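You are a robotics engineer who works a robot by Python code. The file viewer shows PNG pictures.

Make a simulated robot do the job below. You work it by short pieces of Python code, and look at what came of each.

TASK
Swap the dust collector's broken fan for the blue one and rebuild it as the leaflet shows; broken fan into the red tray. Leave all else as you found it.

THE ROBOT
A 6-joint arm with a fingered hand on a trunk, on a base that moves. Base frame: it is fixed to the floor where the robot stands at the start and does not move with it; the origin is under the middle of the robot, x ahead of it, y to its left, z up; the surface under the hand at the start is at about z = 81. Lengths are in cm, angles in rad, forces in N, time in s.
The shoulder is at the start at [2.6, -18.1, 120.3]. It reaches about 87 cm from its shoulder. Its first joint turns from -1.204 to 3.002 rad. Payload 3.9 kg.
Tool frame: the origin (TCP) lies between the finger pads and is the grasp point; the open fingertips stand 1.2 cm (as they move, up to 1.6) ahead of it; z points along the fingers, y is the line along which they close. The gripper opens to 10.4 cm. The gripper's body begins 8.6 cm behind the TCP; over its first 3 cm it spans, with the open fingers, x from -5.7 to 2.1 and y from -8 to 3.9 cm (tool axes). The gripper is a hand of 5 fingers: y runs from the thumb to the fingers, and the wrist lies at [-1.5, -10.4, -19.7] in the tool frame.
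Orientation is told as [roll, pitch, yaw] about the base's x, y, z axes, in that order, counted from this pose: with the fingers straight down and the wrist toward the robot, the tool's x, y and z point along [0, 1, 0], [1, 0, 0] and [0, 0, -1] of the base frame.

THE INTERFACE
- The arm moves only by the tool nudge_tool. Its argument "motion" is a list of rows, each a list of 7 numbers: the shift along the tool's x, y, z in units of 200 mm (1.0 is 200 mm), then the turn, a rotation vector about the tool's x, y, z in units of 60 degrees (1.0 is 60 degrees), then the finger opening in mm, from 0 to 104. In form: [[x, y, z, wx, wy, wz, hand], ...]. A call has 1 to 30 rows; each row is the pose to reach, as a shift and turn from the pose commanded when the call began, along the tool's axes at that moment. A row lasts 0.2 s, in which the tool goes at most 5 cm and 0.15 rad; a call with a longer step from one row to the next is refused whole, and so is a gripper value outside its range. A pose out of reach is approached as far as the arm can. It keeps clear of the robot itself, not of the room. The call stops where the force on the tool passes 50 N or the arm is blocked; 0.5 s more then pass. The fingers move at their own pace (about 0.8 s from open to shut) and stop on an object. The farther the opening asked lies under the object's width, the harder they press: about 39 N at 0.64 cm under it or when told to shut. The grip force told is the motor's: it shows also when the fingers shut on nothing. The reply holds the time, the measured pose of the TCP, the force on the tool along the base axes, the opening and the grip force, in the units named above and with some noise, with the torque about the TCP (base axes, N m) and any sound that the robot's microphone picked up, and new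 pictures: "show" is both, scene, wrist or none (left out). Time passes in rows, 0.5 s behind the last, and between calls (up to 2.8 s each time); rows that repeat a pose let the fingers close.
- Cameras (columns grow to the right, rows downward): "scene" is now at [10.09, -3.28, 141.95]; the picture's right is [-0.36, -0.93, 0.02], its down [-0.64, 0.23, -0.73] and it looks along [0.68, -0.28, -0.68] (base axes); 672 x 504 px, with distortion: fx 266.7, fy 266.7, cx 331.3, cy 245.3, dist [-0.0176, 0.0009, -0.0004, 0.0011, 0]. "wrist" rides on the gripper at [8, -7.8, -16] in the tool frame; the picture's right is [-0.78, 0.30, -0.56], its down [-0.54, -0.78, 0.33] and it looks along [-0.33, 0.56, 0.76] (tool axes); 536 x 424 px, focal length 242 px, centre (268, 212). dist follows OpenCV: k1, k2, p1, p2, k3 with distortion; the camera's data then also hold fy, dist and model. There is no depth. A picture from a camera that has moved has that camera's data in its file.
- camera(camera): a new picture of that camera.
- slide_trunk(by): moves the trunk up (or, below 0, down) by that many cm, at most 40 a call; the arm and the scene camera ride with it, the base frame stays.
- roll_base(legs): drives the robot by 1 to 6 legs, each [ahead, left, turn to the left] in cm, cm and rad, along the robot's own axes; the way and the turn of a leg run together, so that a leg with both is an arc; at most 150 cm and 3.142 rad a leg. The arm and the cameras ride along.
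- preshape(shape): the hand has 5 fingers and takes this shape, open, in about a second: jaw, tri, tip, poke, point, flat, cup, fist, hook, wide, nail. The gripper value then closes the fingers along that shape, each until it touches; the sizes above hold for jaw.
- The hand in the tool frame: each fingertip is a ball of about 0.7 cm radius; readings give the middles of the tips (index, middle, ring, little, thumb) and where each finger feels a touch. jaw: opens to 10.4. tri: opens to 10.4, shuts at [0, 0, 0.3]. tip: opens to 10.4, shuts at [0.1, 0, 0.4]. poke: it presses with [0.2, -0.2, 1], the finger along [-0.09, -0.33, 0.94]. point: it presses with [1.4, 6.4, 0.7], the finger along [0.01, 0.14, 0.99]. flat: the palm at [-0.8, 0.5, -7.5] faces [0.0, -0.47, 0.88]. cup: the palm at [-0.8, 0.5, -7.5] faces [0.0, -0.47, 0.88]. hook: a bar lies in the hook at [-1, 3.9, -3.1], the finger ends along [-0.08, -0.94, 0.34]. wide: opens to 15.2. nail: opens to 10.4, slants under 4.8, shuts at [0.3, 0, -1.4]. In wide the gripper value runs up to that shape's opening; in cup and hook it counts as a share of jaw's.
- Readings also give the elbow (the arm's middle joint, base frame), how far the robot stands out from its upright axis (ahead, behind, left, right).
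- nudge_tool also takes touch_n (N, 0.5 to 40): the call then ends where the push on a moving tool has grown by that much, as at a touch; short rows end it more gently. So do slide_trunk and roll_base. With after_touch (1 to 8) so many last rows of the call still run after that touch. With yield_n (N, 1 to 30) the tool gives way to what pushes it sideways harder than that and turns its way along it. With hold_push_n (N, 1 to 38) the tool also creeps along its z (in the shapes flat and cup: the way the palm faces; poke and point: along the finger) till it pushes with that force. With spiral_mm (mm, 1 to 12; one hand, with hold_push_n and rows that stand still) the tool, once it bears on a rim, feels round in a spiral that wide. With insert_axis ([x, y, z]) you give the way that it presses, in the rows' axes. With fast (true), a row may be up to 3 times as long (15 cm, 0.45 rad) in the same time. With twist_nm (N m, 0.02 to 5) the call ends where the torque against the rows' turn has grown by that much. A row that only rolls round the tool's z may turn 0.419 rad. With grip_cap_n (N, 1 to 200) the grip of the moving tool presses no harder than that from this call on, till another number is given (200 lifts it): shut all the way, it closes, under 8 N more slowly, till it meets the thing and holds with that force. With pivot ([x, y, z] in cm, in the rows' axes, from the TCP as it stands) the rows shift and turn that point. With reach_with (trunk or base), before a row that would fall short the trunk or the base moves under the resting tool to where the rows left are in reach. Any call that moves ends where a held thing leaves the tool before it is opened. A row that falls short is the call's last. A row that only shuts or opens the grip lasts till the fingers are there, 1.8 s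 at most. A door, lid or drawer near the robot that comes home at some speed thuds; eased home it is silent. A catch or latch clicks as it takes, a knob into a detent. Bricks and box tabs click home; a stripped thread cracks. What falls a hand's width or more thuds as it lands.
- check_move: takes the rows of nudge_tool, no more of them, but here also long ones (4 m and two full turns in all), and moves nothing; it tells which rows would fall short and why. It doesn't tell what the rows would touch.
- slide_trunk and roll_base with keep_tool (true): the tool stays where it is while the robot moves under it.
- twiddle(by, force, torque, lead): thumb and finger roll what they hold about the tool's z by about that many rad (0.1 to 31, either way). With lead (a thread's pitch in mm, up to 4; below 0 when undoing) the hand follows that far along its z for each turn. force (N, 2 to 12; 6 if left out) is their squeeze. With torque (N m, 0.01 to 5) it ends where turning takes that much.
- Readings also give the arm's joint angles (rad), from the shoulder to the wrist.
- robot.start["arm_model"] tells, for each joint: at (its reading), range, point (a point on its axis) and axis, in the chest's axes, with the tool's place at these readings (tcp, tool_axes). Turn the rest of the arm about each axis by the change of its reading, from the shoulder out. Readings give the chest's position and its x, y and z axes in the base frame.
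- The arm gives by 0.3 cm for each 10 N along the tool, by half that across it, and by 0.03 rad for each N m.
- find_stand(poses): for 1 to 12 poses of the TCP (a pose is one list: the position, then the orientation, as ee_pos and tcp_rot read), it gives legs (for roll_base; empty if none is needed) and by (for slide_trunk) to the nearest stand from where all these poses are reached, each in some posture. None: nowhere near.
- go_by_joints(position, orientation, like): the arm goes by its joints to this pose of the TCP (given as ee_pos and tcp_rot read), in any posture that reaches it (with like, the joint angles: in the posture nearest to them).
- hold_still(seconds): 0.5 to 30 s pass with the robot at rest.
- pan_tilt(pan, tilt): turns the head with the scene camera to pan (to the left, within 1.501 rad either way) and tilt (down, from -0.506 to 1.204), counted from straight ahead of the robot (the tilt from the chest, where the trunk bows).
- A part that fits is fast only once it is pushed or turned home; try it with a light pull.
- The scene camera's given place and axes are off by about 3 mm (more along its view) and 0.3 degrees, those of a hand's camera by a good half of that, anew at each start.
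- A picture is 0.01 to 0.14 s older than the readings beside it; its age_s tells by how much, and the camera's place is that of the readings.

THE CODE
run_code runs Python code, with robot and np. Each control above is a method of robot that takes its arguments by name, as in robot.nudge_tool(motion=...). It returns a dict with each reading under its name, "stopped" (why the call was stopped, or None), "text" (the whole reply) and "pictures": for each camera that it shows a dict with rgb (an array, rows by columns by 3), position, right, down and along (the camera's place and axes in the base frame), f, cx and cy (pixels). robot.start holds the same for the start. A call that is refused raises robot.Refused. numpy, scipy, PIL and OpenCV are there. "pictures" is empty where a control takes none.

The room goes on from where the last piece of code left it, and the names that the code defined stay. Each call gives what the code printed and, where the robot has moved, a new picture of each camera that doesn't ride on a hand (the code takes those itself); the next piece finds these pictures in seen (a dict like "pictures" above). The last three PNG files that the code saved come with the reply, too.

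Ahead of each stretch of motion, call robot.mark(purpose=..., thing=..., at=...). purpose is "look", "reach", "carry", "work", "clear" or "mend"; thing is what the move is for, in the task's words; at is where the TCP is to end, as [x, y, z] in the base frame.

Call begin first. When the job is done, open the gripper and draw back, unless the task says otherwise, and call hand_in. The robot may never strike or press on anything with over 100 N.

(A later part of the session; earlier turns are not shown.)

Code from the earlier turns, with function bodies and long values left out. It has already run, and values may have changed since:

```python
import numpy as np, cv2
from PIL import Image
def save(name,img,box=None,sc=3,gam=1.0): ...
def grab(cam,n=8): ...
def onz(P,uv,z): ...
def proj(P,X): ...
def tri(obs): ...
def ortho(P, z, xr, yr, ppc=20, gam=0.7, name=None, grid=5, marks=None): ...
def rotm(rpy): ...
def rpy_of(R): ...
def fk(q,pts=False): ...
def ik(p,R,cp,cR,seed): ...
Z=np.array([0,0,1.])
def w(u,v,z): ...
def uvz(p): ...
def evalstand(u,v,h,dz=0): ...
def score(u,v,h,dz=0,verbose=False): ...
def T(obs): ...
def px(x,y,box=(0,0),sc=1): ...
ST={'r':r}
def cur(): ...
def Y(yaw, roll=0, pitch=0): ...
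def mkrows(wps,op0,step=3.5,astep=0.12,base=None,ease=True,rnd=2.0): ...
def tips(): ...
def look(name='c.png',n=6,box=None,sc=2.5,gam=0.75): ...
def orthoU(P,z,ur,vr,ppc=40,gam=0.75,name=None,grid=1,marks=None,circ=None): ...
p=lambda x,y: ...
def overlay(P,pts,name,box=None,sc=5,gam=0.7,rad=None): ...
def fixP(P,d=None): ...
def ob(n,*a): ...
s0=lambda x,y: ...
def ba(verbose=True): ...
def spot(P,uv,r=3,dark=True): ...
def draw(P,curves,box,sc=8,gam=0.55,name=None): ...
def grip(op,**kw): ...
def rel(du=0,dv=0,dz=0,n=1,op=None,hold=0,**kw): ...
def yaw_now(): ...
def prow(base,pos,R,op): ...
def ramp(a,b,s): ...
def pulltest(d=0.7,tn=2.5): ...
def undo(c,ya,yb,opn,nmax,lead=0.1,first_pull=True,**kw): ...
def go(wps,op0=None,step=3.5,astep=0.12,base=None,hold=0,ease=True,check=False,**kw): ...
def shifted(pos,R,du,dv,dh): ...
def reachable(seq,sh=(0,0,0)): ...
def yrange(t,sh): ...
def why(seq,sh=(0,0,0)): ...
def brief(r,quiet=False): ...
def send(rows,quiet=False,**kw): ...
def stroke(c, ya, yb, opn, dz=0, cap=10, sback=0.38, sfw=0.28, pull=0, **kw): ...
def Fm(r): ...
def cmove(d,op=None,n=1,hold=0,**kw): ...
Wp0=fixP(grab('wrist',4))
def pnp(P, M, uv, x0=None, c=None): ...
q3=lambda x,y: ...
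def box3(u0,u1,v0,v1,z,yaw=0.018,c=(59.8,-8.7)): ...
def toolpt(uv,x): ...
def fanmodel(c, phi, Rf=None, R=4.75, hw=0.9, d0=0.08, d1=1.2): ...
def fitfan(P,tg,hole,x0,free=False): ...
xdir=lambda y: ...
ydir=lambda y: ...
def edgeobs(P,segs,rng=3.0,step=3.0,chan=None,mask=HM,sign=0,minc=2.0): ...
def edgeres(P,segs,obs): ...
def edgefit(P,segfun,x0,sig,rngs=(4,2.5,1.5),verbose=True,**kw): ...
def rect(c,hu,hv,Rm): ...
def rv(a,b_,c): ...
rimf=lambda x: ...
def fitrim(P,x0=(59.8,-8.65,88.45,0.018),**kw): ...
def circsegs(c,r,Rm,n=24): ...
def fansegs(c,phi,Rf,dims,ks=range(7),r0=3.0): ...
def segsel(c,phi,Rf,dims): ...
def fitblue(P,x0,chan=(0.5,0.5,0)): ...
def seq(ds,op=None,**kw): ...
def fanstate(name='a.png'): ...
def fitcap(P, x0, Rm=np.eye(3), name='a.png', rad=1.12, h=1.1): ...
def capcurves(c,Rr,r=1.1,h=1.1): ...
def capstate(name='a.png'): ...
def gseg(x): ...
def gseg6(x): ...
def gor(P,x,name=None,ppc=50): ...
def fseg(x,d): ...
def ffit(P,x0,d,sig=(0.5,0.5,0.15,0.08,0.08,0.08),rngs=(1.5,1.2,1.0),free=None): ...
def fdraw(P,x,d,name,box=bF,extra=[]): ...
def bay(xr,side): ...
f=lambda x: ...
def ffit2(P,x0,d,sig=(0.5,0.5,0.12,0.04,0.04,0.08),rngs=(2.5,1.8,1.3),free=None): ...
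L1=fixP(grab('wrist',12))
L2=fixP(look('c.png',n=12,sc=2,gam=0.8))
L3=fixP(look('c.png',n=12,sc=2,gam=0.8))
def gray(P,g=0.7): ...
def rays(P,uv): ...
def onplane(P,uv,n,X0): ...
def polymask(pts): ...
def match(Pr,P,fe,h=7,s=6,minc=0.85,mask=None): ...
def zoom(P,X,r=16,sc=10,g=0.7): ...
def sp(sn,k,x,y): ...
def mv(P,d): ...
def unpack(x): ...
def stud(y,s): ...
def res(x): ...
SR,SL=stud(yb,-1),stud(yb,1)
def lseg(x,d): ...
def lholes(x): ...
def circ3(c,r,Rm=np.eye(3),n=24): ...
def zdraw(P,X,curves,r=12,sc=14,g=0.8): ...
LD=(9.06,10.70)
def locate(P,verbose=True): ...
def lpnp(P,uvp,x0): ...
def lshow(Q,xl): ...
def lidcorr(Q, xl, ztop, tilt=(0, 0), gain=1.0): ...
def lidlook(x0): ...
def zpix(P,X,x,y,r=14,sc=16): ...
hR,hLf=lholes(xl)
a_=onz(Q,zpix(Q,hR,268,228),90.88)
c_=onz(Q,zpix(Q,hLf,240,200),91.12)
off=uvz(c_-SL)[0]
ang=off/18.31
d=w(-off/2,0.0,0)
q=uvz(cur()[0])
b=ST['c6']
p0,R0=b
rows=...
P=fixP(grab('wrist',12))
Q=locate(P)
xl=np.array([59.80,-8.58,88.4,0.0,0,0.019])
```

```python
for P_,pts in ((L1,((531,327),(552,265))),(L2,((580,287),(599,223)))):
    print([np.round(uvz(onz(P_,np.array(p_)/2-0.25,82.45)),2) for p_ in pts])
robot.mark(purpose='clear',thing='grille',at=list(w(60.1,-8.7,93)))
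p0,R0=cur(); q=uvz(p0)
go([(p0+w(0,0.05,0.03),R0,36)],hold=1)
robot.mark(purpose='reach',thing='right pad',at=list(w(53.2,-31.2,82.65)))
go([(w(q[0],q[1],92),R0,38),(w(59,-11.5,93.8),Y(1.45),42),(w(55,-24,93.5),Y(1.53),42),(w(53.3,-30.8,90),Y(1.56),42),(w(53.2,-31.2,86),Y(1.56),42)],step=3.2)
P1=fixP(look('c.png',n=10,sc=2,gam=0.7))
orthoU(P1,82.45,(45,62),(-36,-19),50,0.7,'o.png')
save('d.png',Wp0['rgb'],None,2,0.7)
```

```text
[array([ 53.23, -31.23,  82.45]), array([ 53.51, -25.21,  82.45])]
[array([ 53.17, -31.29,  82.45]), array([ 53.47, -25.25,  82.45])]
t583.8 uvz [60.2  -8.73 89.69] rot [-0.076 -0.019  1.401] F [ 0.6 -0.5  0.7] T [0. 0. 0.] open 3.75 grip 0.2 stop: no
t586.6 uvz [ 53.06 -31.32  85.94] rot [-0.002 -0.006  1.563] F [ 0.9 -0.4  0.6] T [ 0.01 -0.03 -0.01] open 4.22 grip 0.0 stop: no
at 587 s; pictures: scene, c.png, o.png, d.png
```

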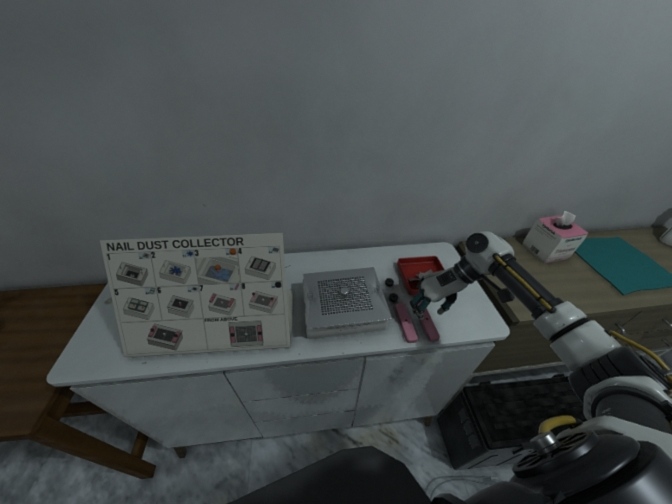

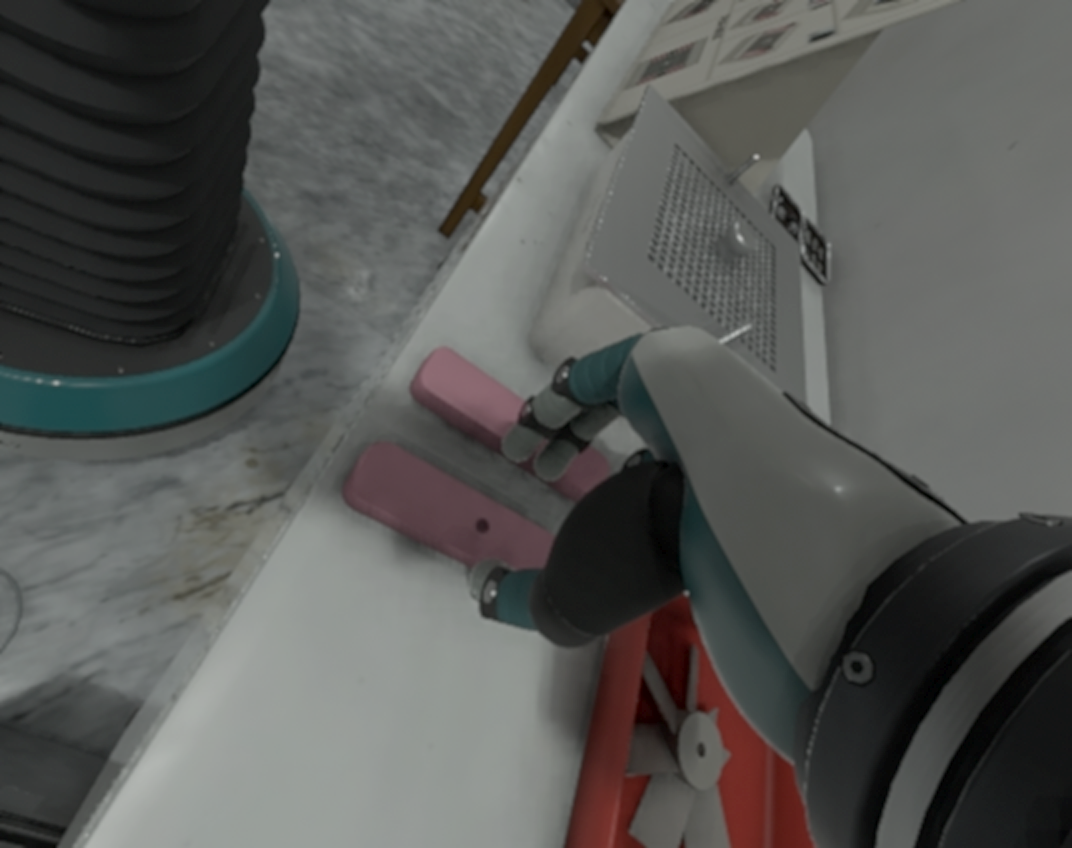

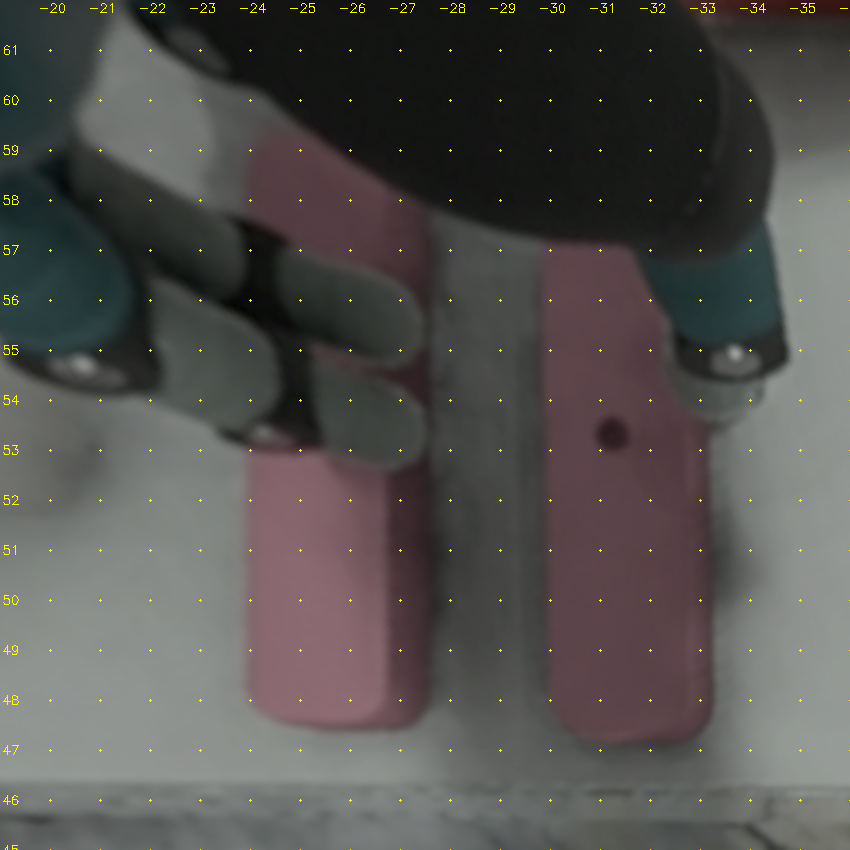

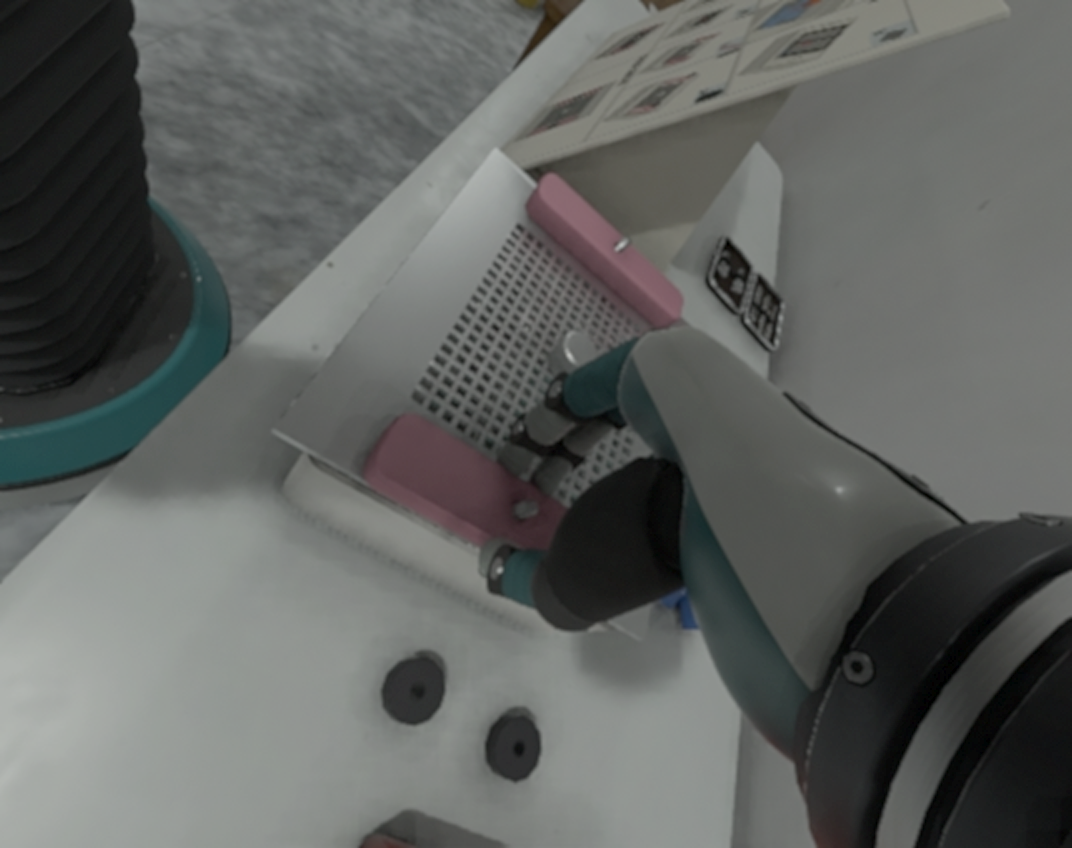

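```python
go([(w(53.3,-31.25,84.2),Y(1.58),42),(w(53.3,-31.25,82.5),Y(1.58),42)],step=1.0,touch_n=4)
p0,R0=cur(); b=(p0,R0)
send([prow(b,p0,R0,0),prow(b,p0,R0,0)],grip_cap_n=12); tips()
P2=fixP(look('c.png',n=10,sc=2,gam=0.7))
orthoU(P2,82.45,(45,62),(-36,-24),50,0.7,'o.png')
```

```text
t588.4 uvz [ 53.51 -31.09  82.68] rot [0.002 0.    1.579] F [-0.3 -0.3  3.5] T [ 0.12 -0.02  0.01] open 4.22 grip 0.1 stop: no
   | touch: [-, [-0.71, 4.29, -0.01], -, -, -]
t590.0 uvz [ 53.45 -31.    82.54] rot [0.002 0.002 1.578] Fm [0.2 0.  0.8] T [ 0.02  0.04 -0.03] open 2.3 grip 11.7 stop: no
   | touch: [[0.93, 1.15, 0.44], [-0.95, 1.35, 0.47], -, -, [-0.03, -1.52, 0.32]]
tips [[0.9, 1.76, 0.38], [-0.81, 1.8, 0.54], [-2.49, -0.76, -5.92], [-3.61, -0.78, -6.48], [-0.11, -2.07, 0.32]] q [0.168, 0.913, 0.0, 1.456, 1.536, -1.538, -1.408] trunk [-35.9, 9.8]
at 590 s; pictures: scene, c.png, o.png
```

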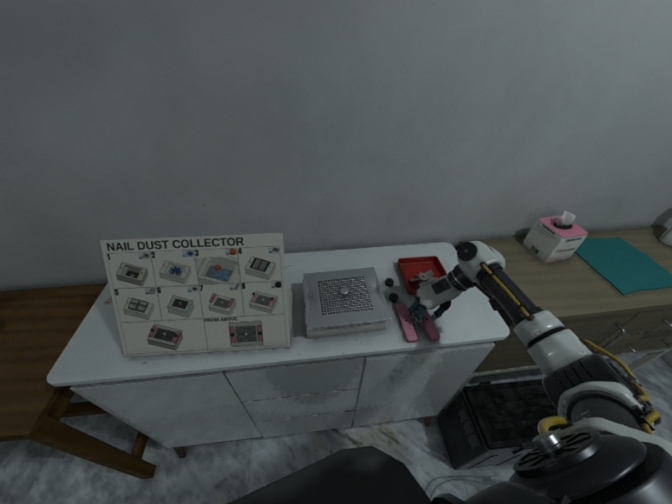

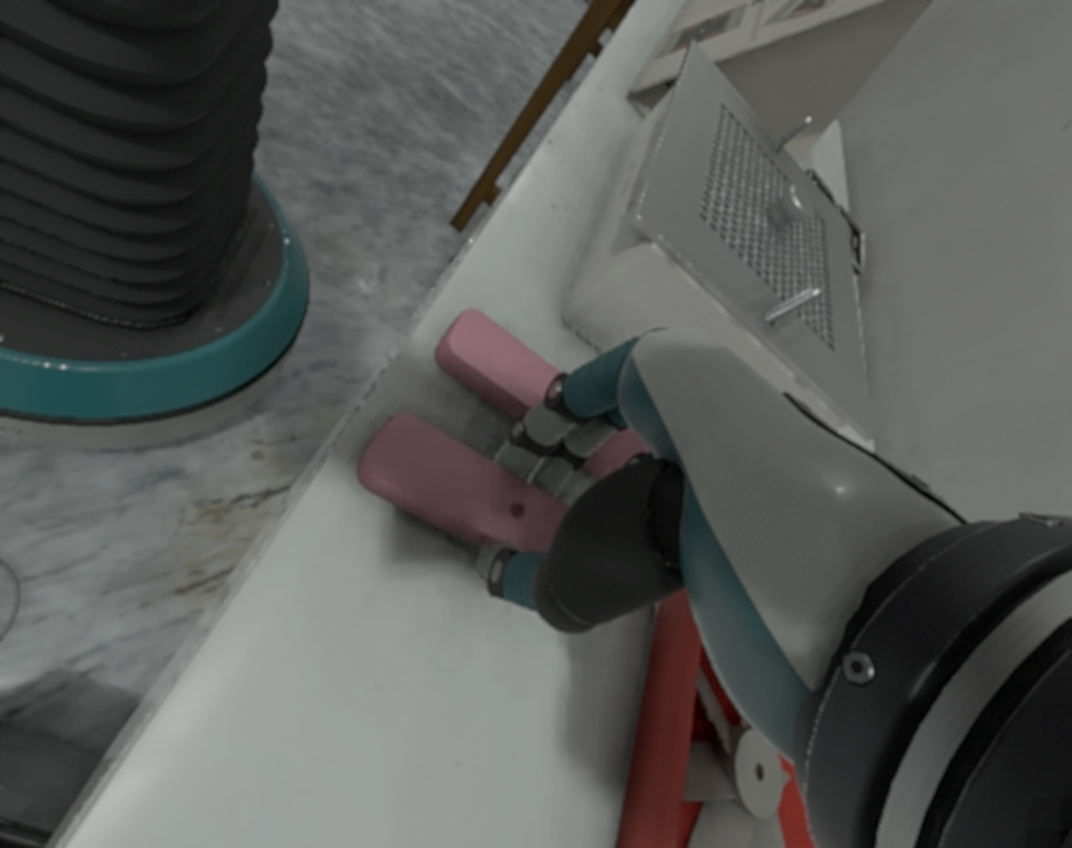

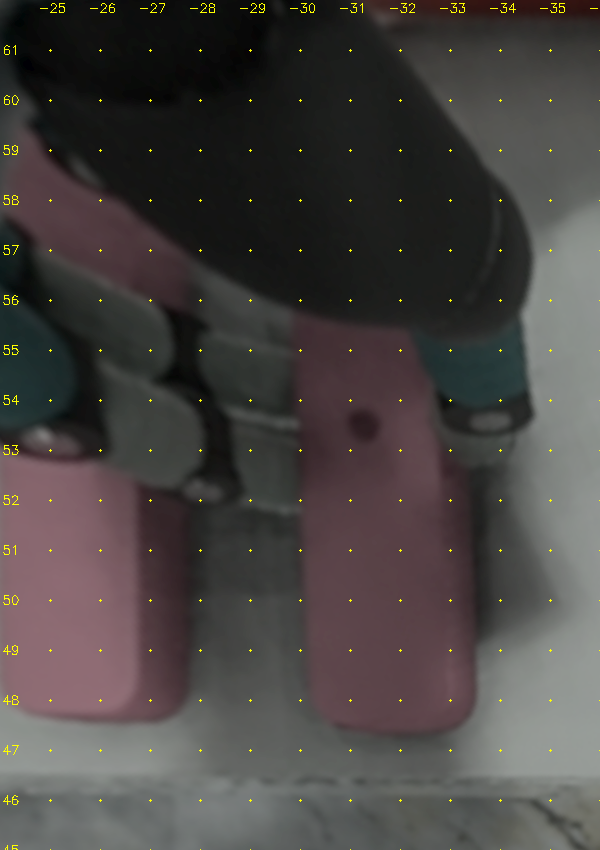

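```python
def blob(P,uv,r=6):
    g=P['rgb'].astype(float)[...,0]; c=np.array(uv,float)
    for it in range(4):
        x0_,y0_=np.round(c).astype(int); sub=g[y0_-r:y0_+r+1,x0_-r:x0_+r+1]; yy,xx=np.mgrid[y0_-r:y0_+r+1,x0_-r:x0_+r+1]
        rr=np.hypot(xx-c[0],yy-c[1]); bg=np.median(sub[(rr>r-1.5)&(rr<=r)]); wt=np.clip((bg-sub)/(bg-sub[rr<r-2].min())-0.25,0,0.5)*(rr<r-1)
        c=np.array([(wt*xx).sum(),(wt*yy).sum()])/wt.sum()
    return c
o=[(L1,blob(L1,(265.3,163.2),5)),(L2,blob(L2,(290,143.2),5)),(P1,blob(P1,(241,262.2))),(L3,blob(L3,(291.3,143.8),5))]
Hh=T(o)
hp=blob(P2,(258.3,254.5),7); print(hp)
for z in (82.35,82.45,82.55): 
    X=onz(P2,hp,z); print(z,np.round(uvz(X),2),'depth',np.round((X-P2['position'])@P2['along'],2))
p0,R0=cur(); print('tool',R0.T@(onz(P2,hp,82.45)-p0))
# the first grip of this pad, on its stud
Wp=fixP(Wp0); print(np.round(uvz(Wp['position']),2), np.round(uvz(P2['position']),2))
a,b_=zoom(Wp,onz(Wp,(262,255),90.3),24,10); a2,b2=zoom(P2,onz(P2,hp,82.45),24,10); print(b_,b2)
Image.fromarray(np.hstack([a,a2])).save('a.png')
```

```text
[ 53.25 -31.24  82.45] [(-0.1, 0.2), (0.5, 0.2), (-0.6, -0.4), (0.1, -0.1)]
[258.257 254.383]
82.35 [ 53.54 -31.2   82.35] depth 19.29
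82.45 [ 53.5  -31.25  82.45] depth 19.17
82.55 [ 53.45 -31.3   82.55] depth 19.05
tool [-0.043 -0.249  0.09 ]
[ 52.47 -25.81 106.2 ] [ 45.87 -39.11  98.56]
(np.int64(238), np.int64(231), np.int64(286), np.int64(279)) (np.int64(234), np.int64(230), np.int64(282), np.int64(278))
at 590 s; pictures: a.png
```

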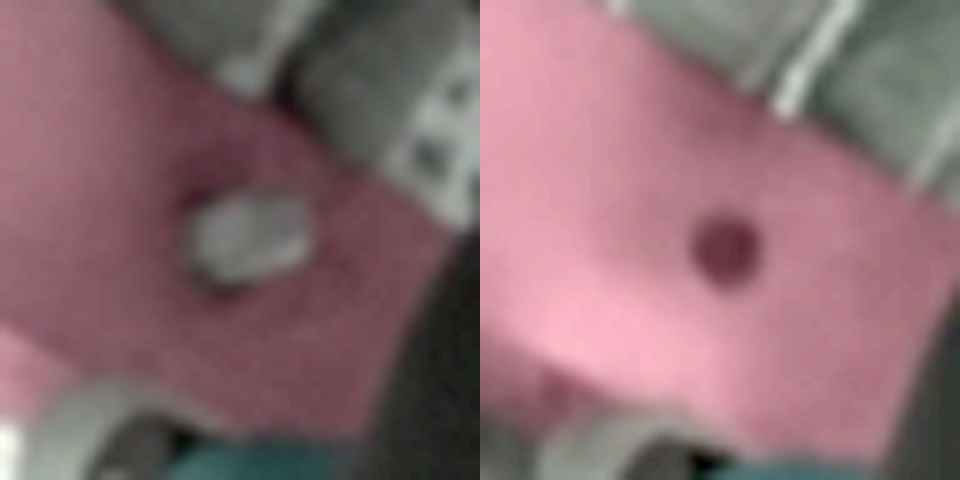

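```python
robot.mark(purpose='carry',thing='right pad',at=list(w(59.95,-17.5,90.0)))
p0,R0=cur(); q=uvz(p0); ST['op']=0
go([(w(q[0],q[1],86),R0,0),(w(54.3,-28.8,91.5),Y(1.57),0),(w(57,-23.5,93.8),Y(1.56),0),(w(59.7,-18,93.8),Y(1.557),0),(w(59.95,-17.5,93.4),Y(1.557),0),(w(59.95,-17.5,92.85),Y(1.557),0)],step=2.5,hold=1)
def padlook(S,hp0,dep=19.17):
    P=fixP(grab('wrist',12)); Q=locate(P); hp=blob(P,hp0,7)
    X=np.array(Q['position'])+rays(Q,hp)[0]*dep
    print('hole px',np.round(hp,2),'hole top - stud top',np.round(uvz(X-S),2))
    xl=np.array([59.80,-8.62,88.4,0,0,0.019])
    draw(Q,[np.array([s[0] for s in lseg(xl,LD)]),circ3(SL,0.2),circ3(SR,0.2),circ3(SL-Z*2.4,0.25)],(120,60,400,340),3.6,0.7,'b.png')
    return Q,X,hp
Q,X,hp=padlook(SR,hp)
orthoU(Q,X[2],(52,68),(-23,-12),50,0.7,'o.png')
Image.fromarray(zdraw(Q,SL,[circ3(SL,0.2),circ3(SL-Z*2.4,0.25)],20,14)).save('a.png')
```

```text
t593.1 uvz [ 59.87 -17.45  92.58] rot [0.003 0.002 1.562] F [ 0.7 -0.   0.2] T [ 0.01  0.01 -0.02] open 2.29 grip 12.2 stop: no
   | touch: [[0.89, 1.33, 0.37], [-0.97, 1.25, 0.34], -, -, [-0.02, -1.61, 0.31]]
loc n [44  2 30] d [-0.073 -0.112 -0.092] [ 0.004  0.003 -0.001] med 0.05 sd [0.034 0.035 0.018]
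hole px [257.81 254.6 ] hole top - stud top [-0.21  0.13  1.67]
at 593 s; pictures: scene, b.png, o.png, a.png
```

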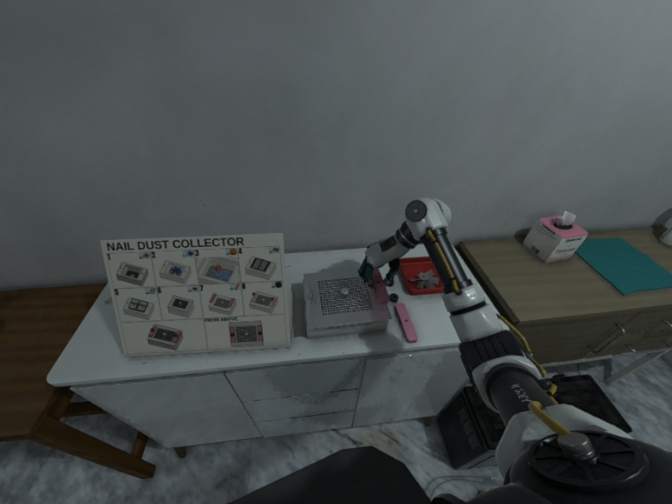

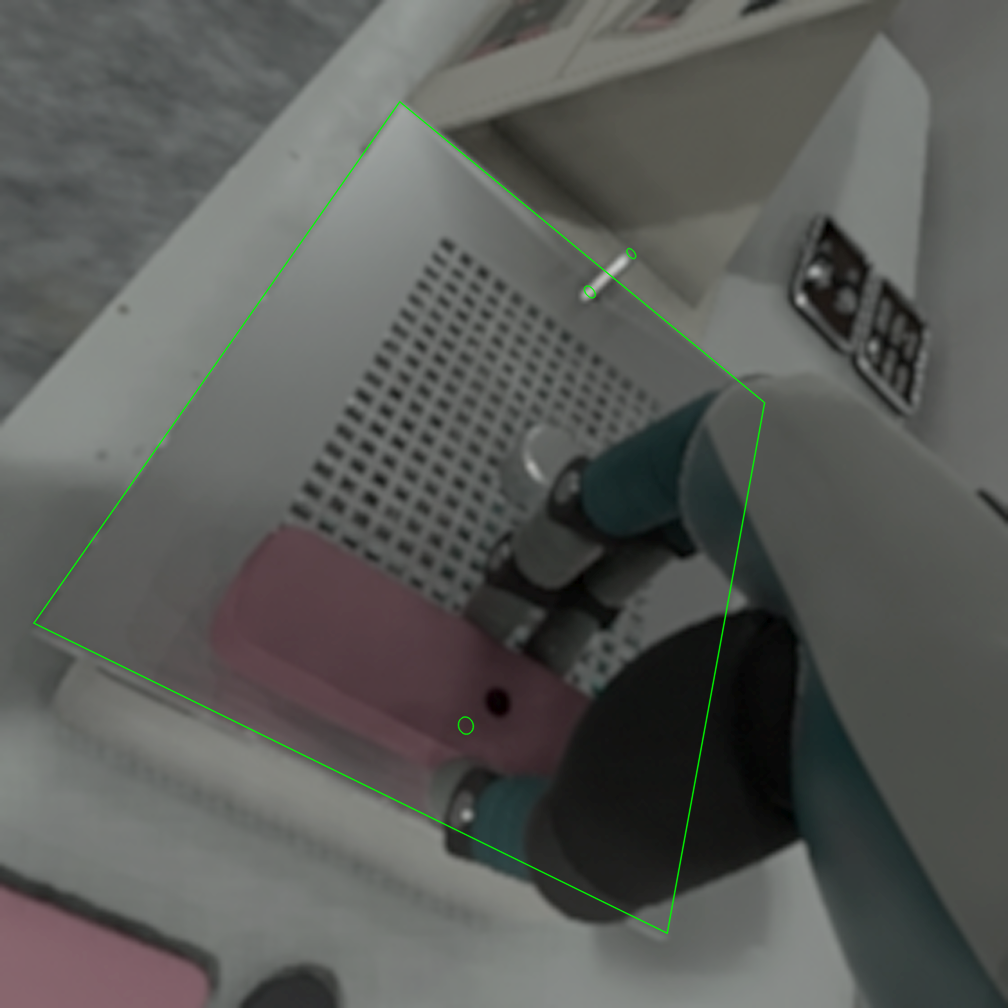

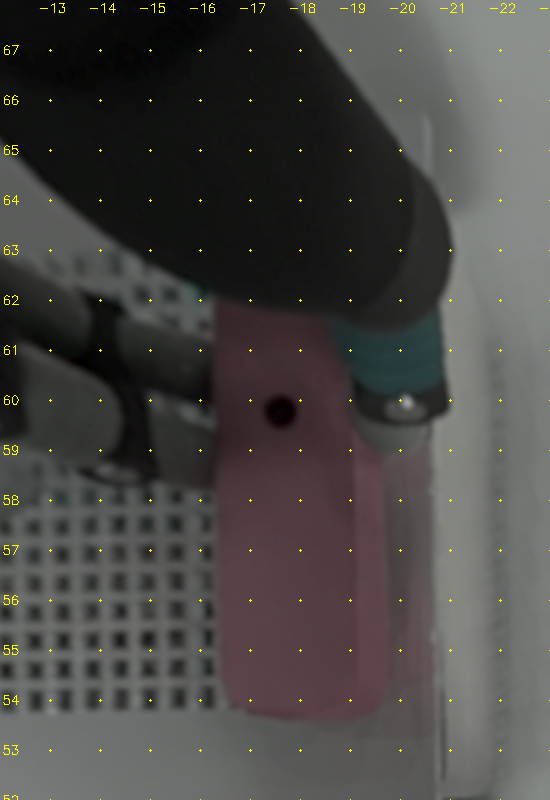

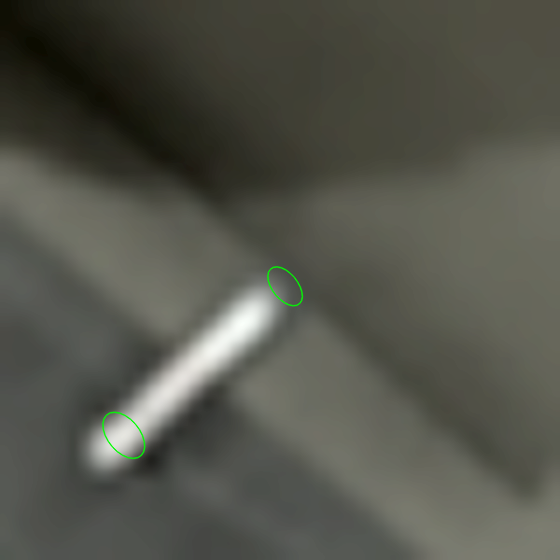

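```python
p0,R0=cur(); b=(p0,R0)
d=w(0.21,-0.13,0)
rows=[prow(b,p0+d*t,R0,0) for t in (0.6,1,1)]+[prow(b,p0+d-Z*dz,R0,0) for dz in (0.15,0.3,0.45,0.6,0.8)]
send(rows,touch_n=2.0); ST['c7']=(p0+d-Z*0.8,R0)
Q,X,hp=padlook(SR,hp)
```

```text
t595.2 uvz [ 60.27 -17.64  92.25] rot [0.003 0.002 1.562] F [-0.6  0.1 -0.6] T [0.01 0.01 0.01] open 2.3 grip 12.8 stop: stopped in row 8: the force on the tool changed by as much a
   | touch: [[0.86, 1.32, 0.39], [-0.91, 1.31, 0.25], -, -, [0.03, -1.59, 0.34]]
loc n [40  2 30] d [-0.082  0.043 -0.081] [0.002 0.003 0.001] med 0.06 sd [0.033 0.038 0.019]
hole px [257.73 254.61] hole top - stud top [-0.01 -0.05  1.4 ]
at 595 s; pictures: scene, b.png
```

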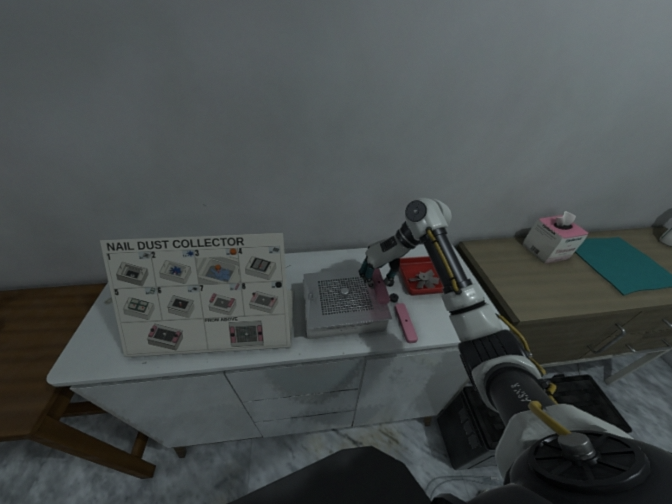

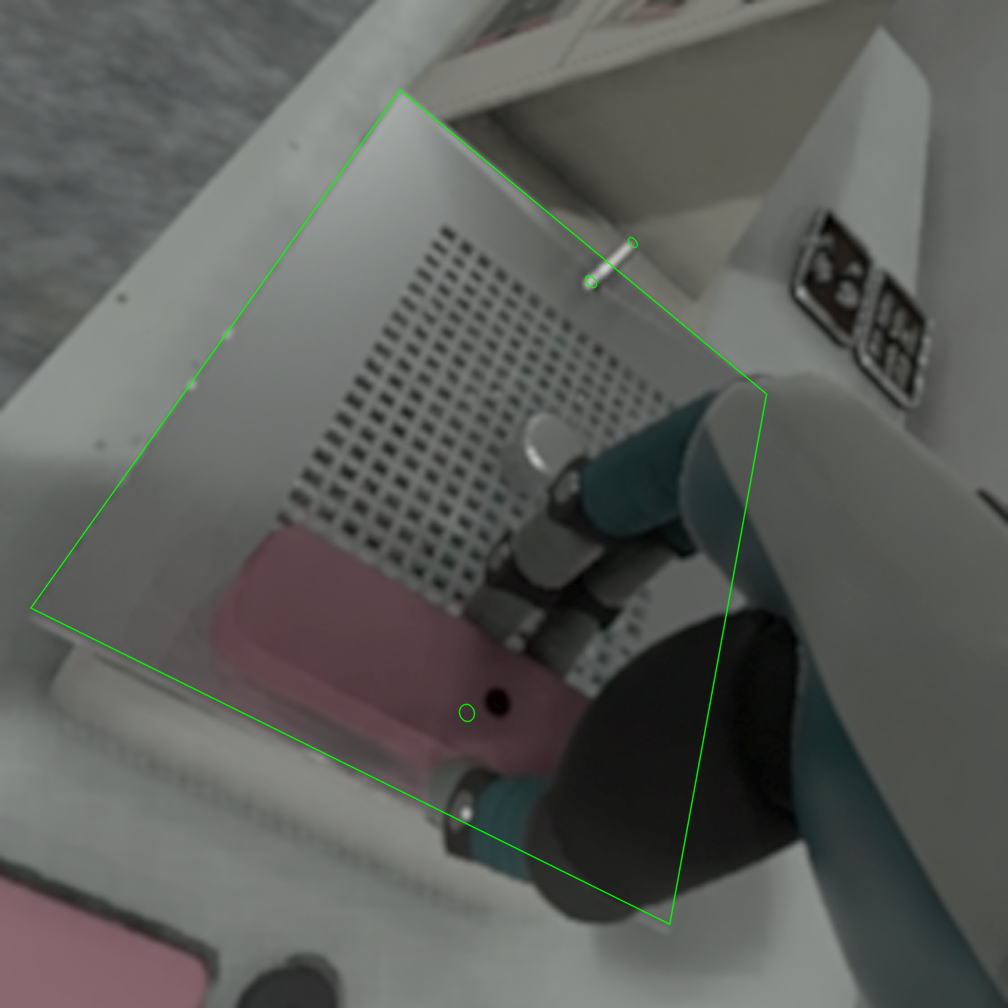

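```python
def chroma(P):
    a=P['rgb'].astype(float); return (a[...,0]-a[...,1])/(a[...,0]+a[...,1]+1)
bP=(170,195,295,295); ims=[]
for P_ in (P2,Q):
    ims.append(cv2.resize((255*(P_['rgb'][bP[1]:bP[3],bP[0]:bP[2]]/255.)**0.55).astype(np.uint8),None,fx=6,fy=6,interpolation=cv2.INTER_CUBIC))
for im in ims:
    for P_,col in ((P2,(0,255,0)),(Q,(255,255,0))):
        c_=cv2.resize(chroma(P_)[bP[1]:bP[3],bP[0]:bP[2]],None,fx=6,fy=6,interpolation=cv2.INTER_CUBIC)
        cs,_=cv2.findContours((c_>0.09).astype(np.uint8),cv2.RETR_LIST,cv2.CHAIN_APPROX_NONE); cv2.drawContours(im,cs,-1,col,1)
Image.fromarray(np.hstack(ims)).save('a.png')
r=robot.hold_still(seconds=0.5); brief(r)
```

```text
t595.7 uvz [ 60.24 -17.65  92.26] rot [0.003 0.002 1.562] Fm [ 0.  -0.1 -0.4] T [-0.02 -0.03 -0.03] open 2.3 grip 11.6 stop: no
   | touch: [[0.89, 1.34, 0.36], [-0.93, 1.31, 0.39], -, -, [-0.01, -1.7, 0.34]]
at 596 s; pictures: scene, a.png
```

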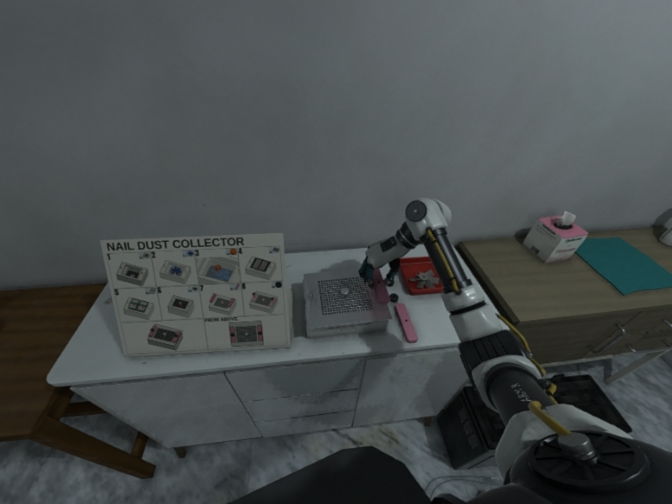

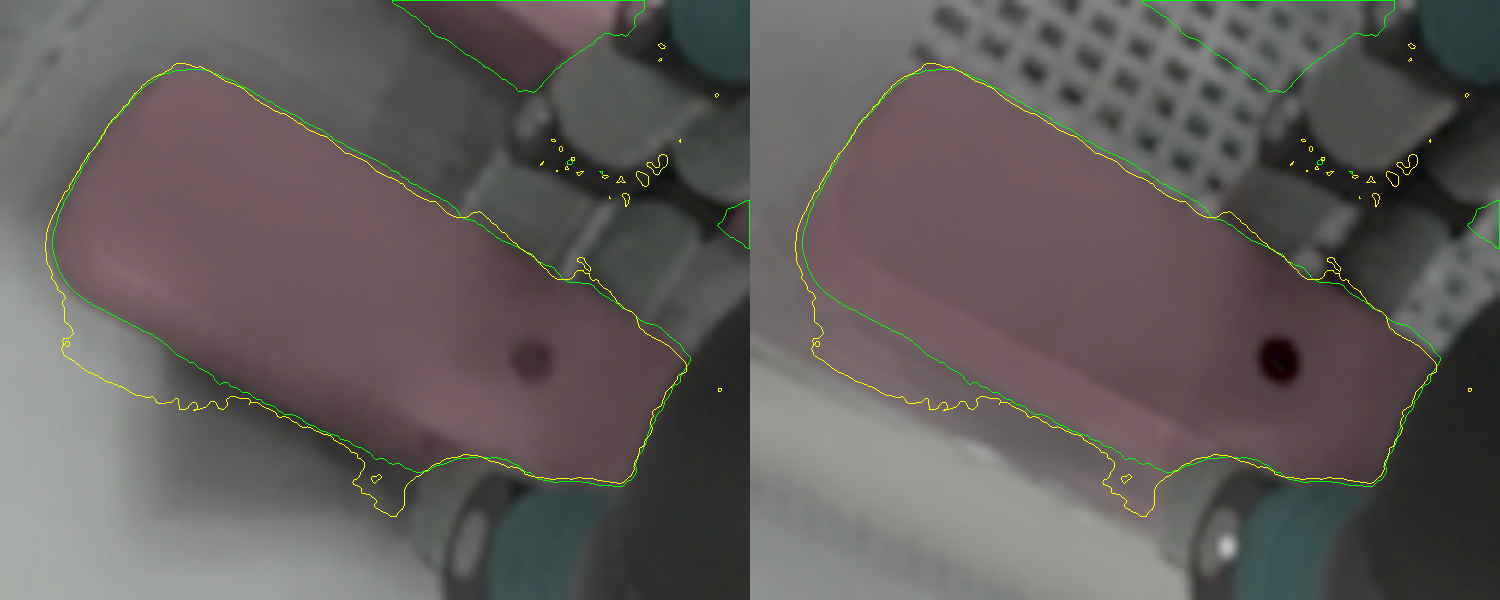

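```python
robot.mark(purpose='work',thing='right pad',at=list(w(60.2,-17.6,90.0)))
p0,R0=cur(); b=(p0,R0)
row=prow(b,p0+w(0,0.03,0),R0,0)
r=robot.nudge_tool(motion=[row]*10,hold_push_n=4,spiral_mm=2.5,grip_cap_n=16); brief(r)
Q,X,hp=padlook(SR,hp)
```

```text
t618.4 uvz [ 59.91 -17.58  89.73] rot [0.001 0.002 1.562] Fm [0.7 1.3 2.1] T [0.03 0.01 0.  ] open 2.13 grip 16.4 stop: no
   | touch: [[0.81, 1.14, 0.39], [-0.84, 1.25, 0.36], -, -, [-0.17, -1.54, 0.25]]
   | the tool went since the first touch: [-0.09, 0.07, -0.03]
loc n [31  2 29] d [-0.09   0.083 -0.13 ] [ 0.001  0.002 -0.001] med 0.05 sd [0.043 0.053 0.02 ]
hole px [258.24 251.72] hole top - stud top [-0.24  0.24 -1.01]
at 618 s; pictures: scene, b.png
```

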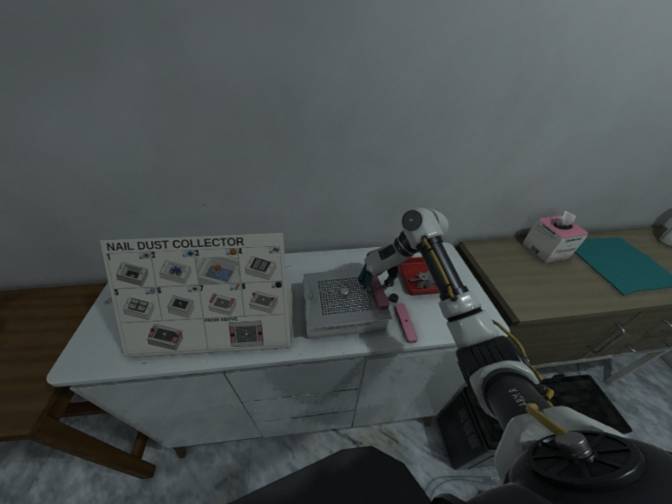

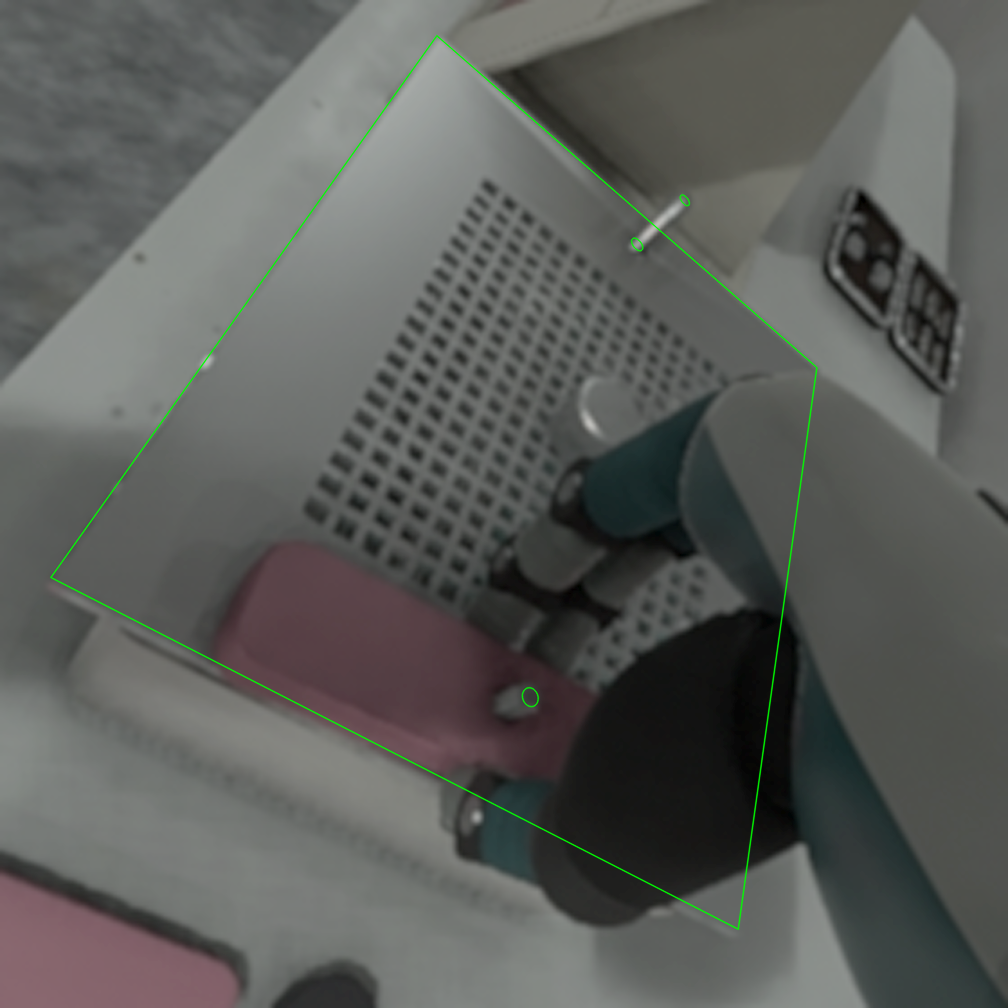

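```python
orthoU(Q,89.85,(50,68),(-23,-12),50,0.6,'o.png')
orthoU(fixP(Wp0),90.0,(50,68),(-23,-12),50,0.6,'p.png')
Image.fromarray(zdraw(Q,SR,[circ3(SR,0.2),circ3(SR-Z*0.93,0.3)],14,16)).save('a.png')
```

```text
at 618 s; pictures: o.png, p.png, a.png
```

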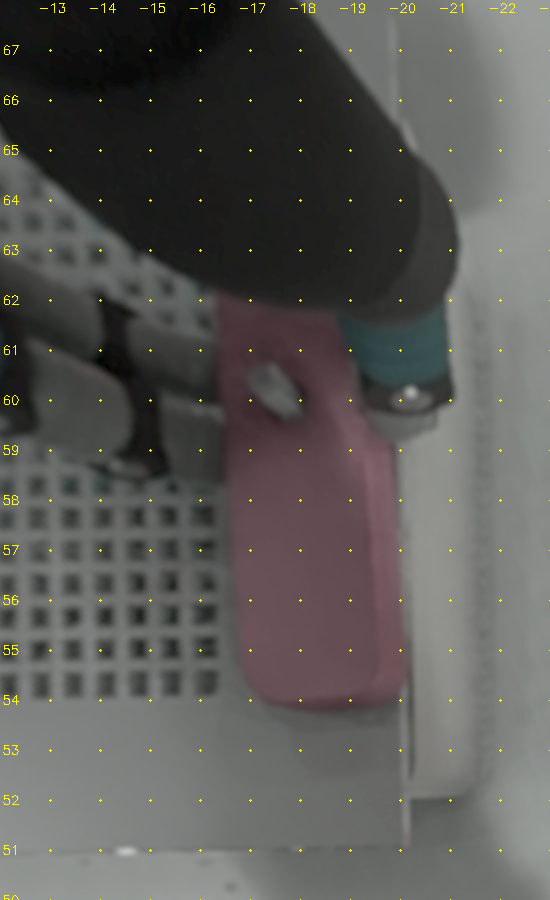

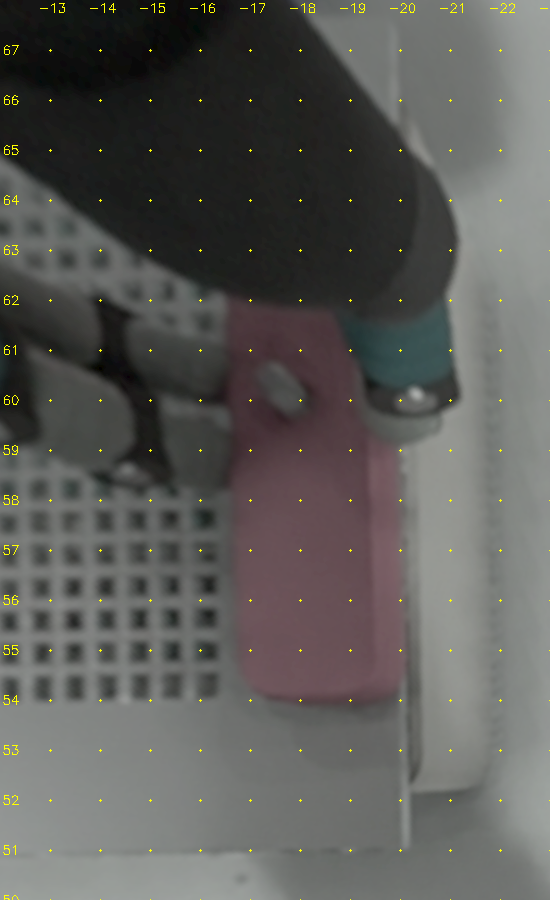

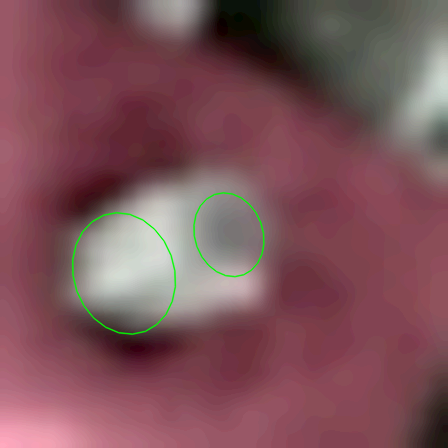

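```python
p0,R0=cur(); b=(p0,R0); R1=rv(0,0,-0.045)@R0; q=uvz(p0)
c=p0+w(0.03,0.05,0.03)
send([prow(b,c,rv(0,0,-0.025)@R0,0),prow(b,c,R1,0),prow(b,c,R1,0)])
robot.mark(purpose='clear',thing='right pad',at=list(w(59.9,-17.6,93)))
p0,R0=cur(); go([(p0+Z*0.05,R0,42)],hold=1)
robot.mark(purpose='reach',thing='left pad',at=list(w(53.5,-25.7,82.55)))
go([(w(q[0],q[1],92.6),R0,44),(w(58,-21,93.3),Y(1.54),54),(w(54,-26.6,92),Y(1.56),66),(w(53.5,-26.9,89),Y(1.565),66),(w(53.5,-26.9,86),Y(1.565),66)],step=2.8,touch_n=None) if False else go([(w(q[0],q[1],92.6),R0,44),(w(58,-21,93.3),Y(1.54),54),(w(54,-26.8,92),Y(1.56),66),(w(53.5,-27.0,89),Y(1.565),66),(w(53.5,-27.0,86),Y(1.565),66)],step=2.8)
P3=fixP(look('c.png',n=10,sc=2,gam=0.7)); tips()
orthoU(P3,82.45,(45,62),(-33,-17),50,0.7,'o.png')
```

```text
t619.0 uvz [ 60.01 -17.44  89.74] rot [0.002 0.    1.516] F [1.9 0.1 2.8] T [ 0.02 -0.02  0.05] open 2.14 grip 16.6 stop: no
   | touch: [[0.8, 1.18, 0.3], [-0.92, 1.26, 0.37], -, -, [-0.25, -1.61, 0.28]]
t620.6 uvz [ 59.94 -17.53  89.7 ] rot [0.003 0.    1.516] F [ 0.1 -0.4  0. ] T [-0.02 -0.01  0.01] open 4.16 grip 0.2 stop: no
t623.0 uvz [ 53.54 -26.98  85.93] rot [-0.004  0.003  1.557] F [0.3 0.  0.2] T [ 0.01 -0.01 -0.02] open 6.62 grip 0.1 stop: no
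tips [[0.95, 3.99, 0.39], [-0.87, 4.02, 0.33], [-2.45, -0.73, -5.46], [-3.56, -0.74, -6.2], [-0.01, -4.05, 0.3]] q [0.143, 0.934, 0.0, 1.644, 1.545, -1.508, -1.22] trunk [-35.9, 9.8]
at 623 s; pictures: scene, c.png, o.png
```

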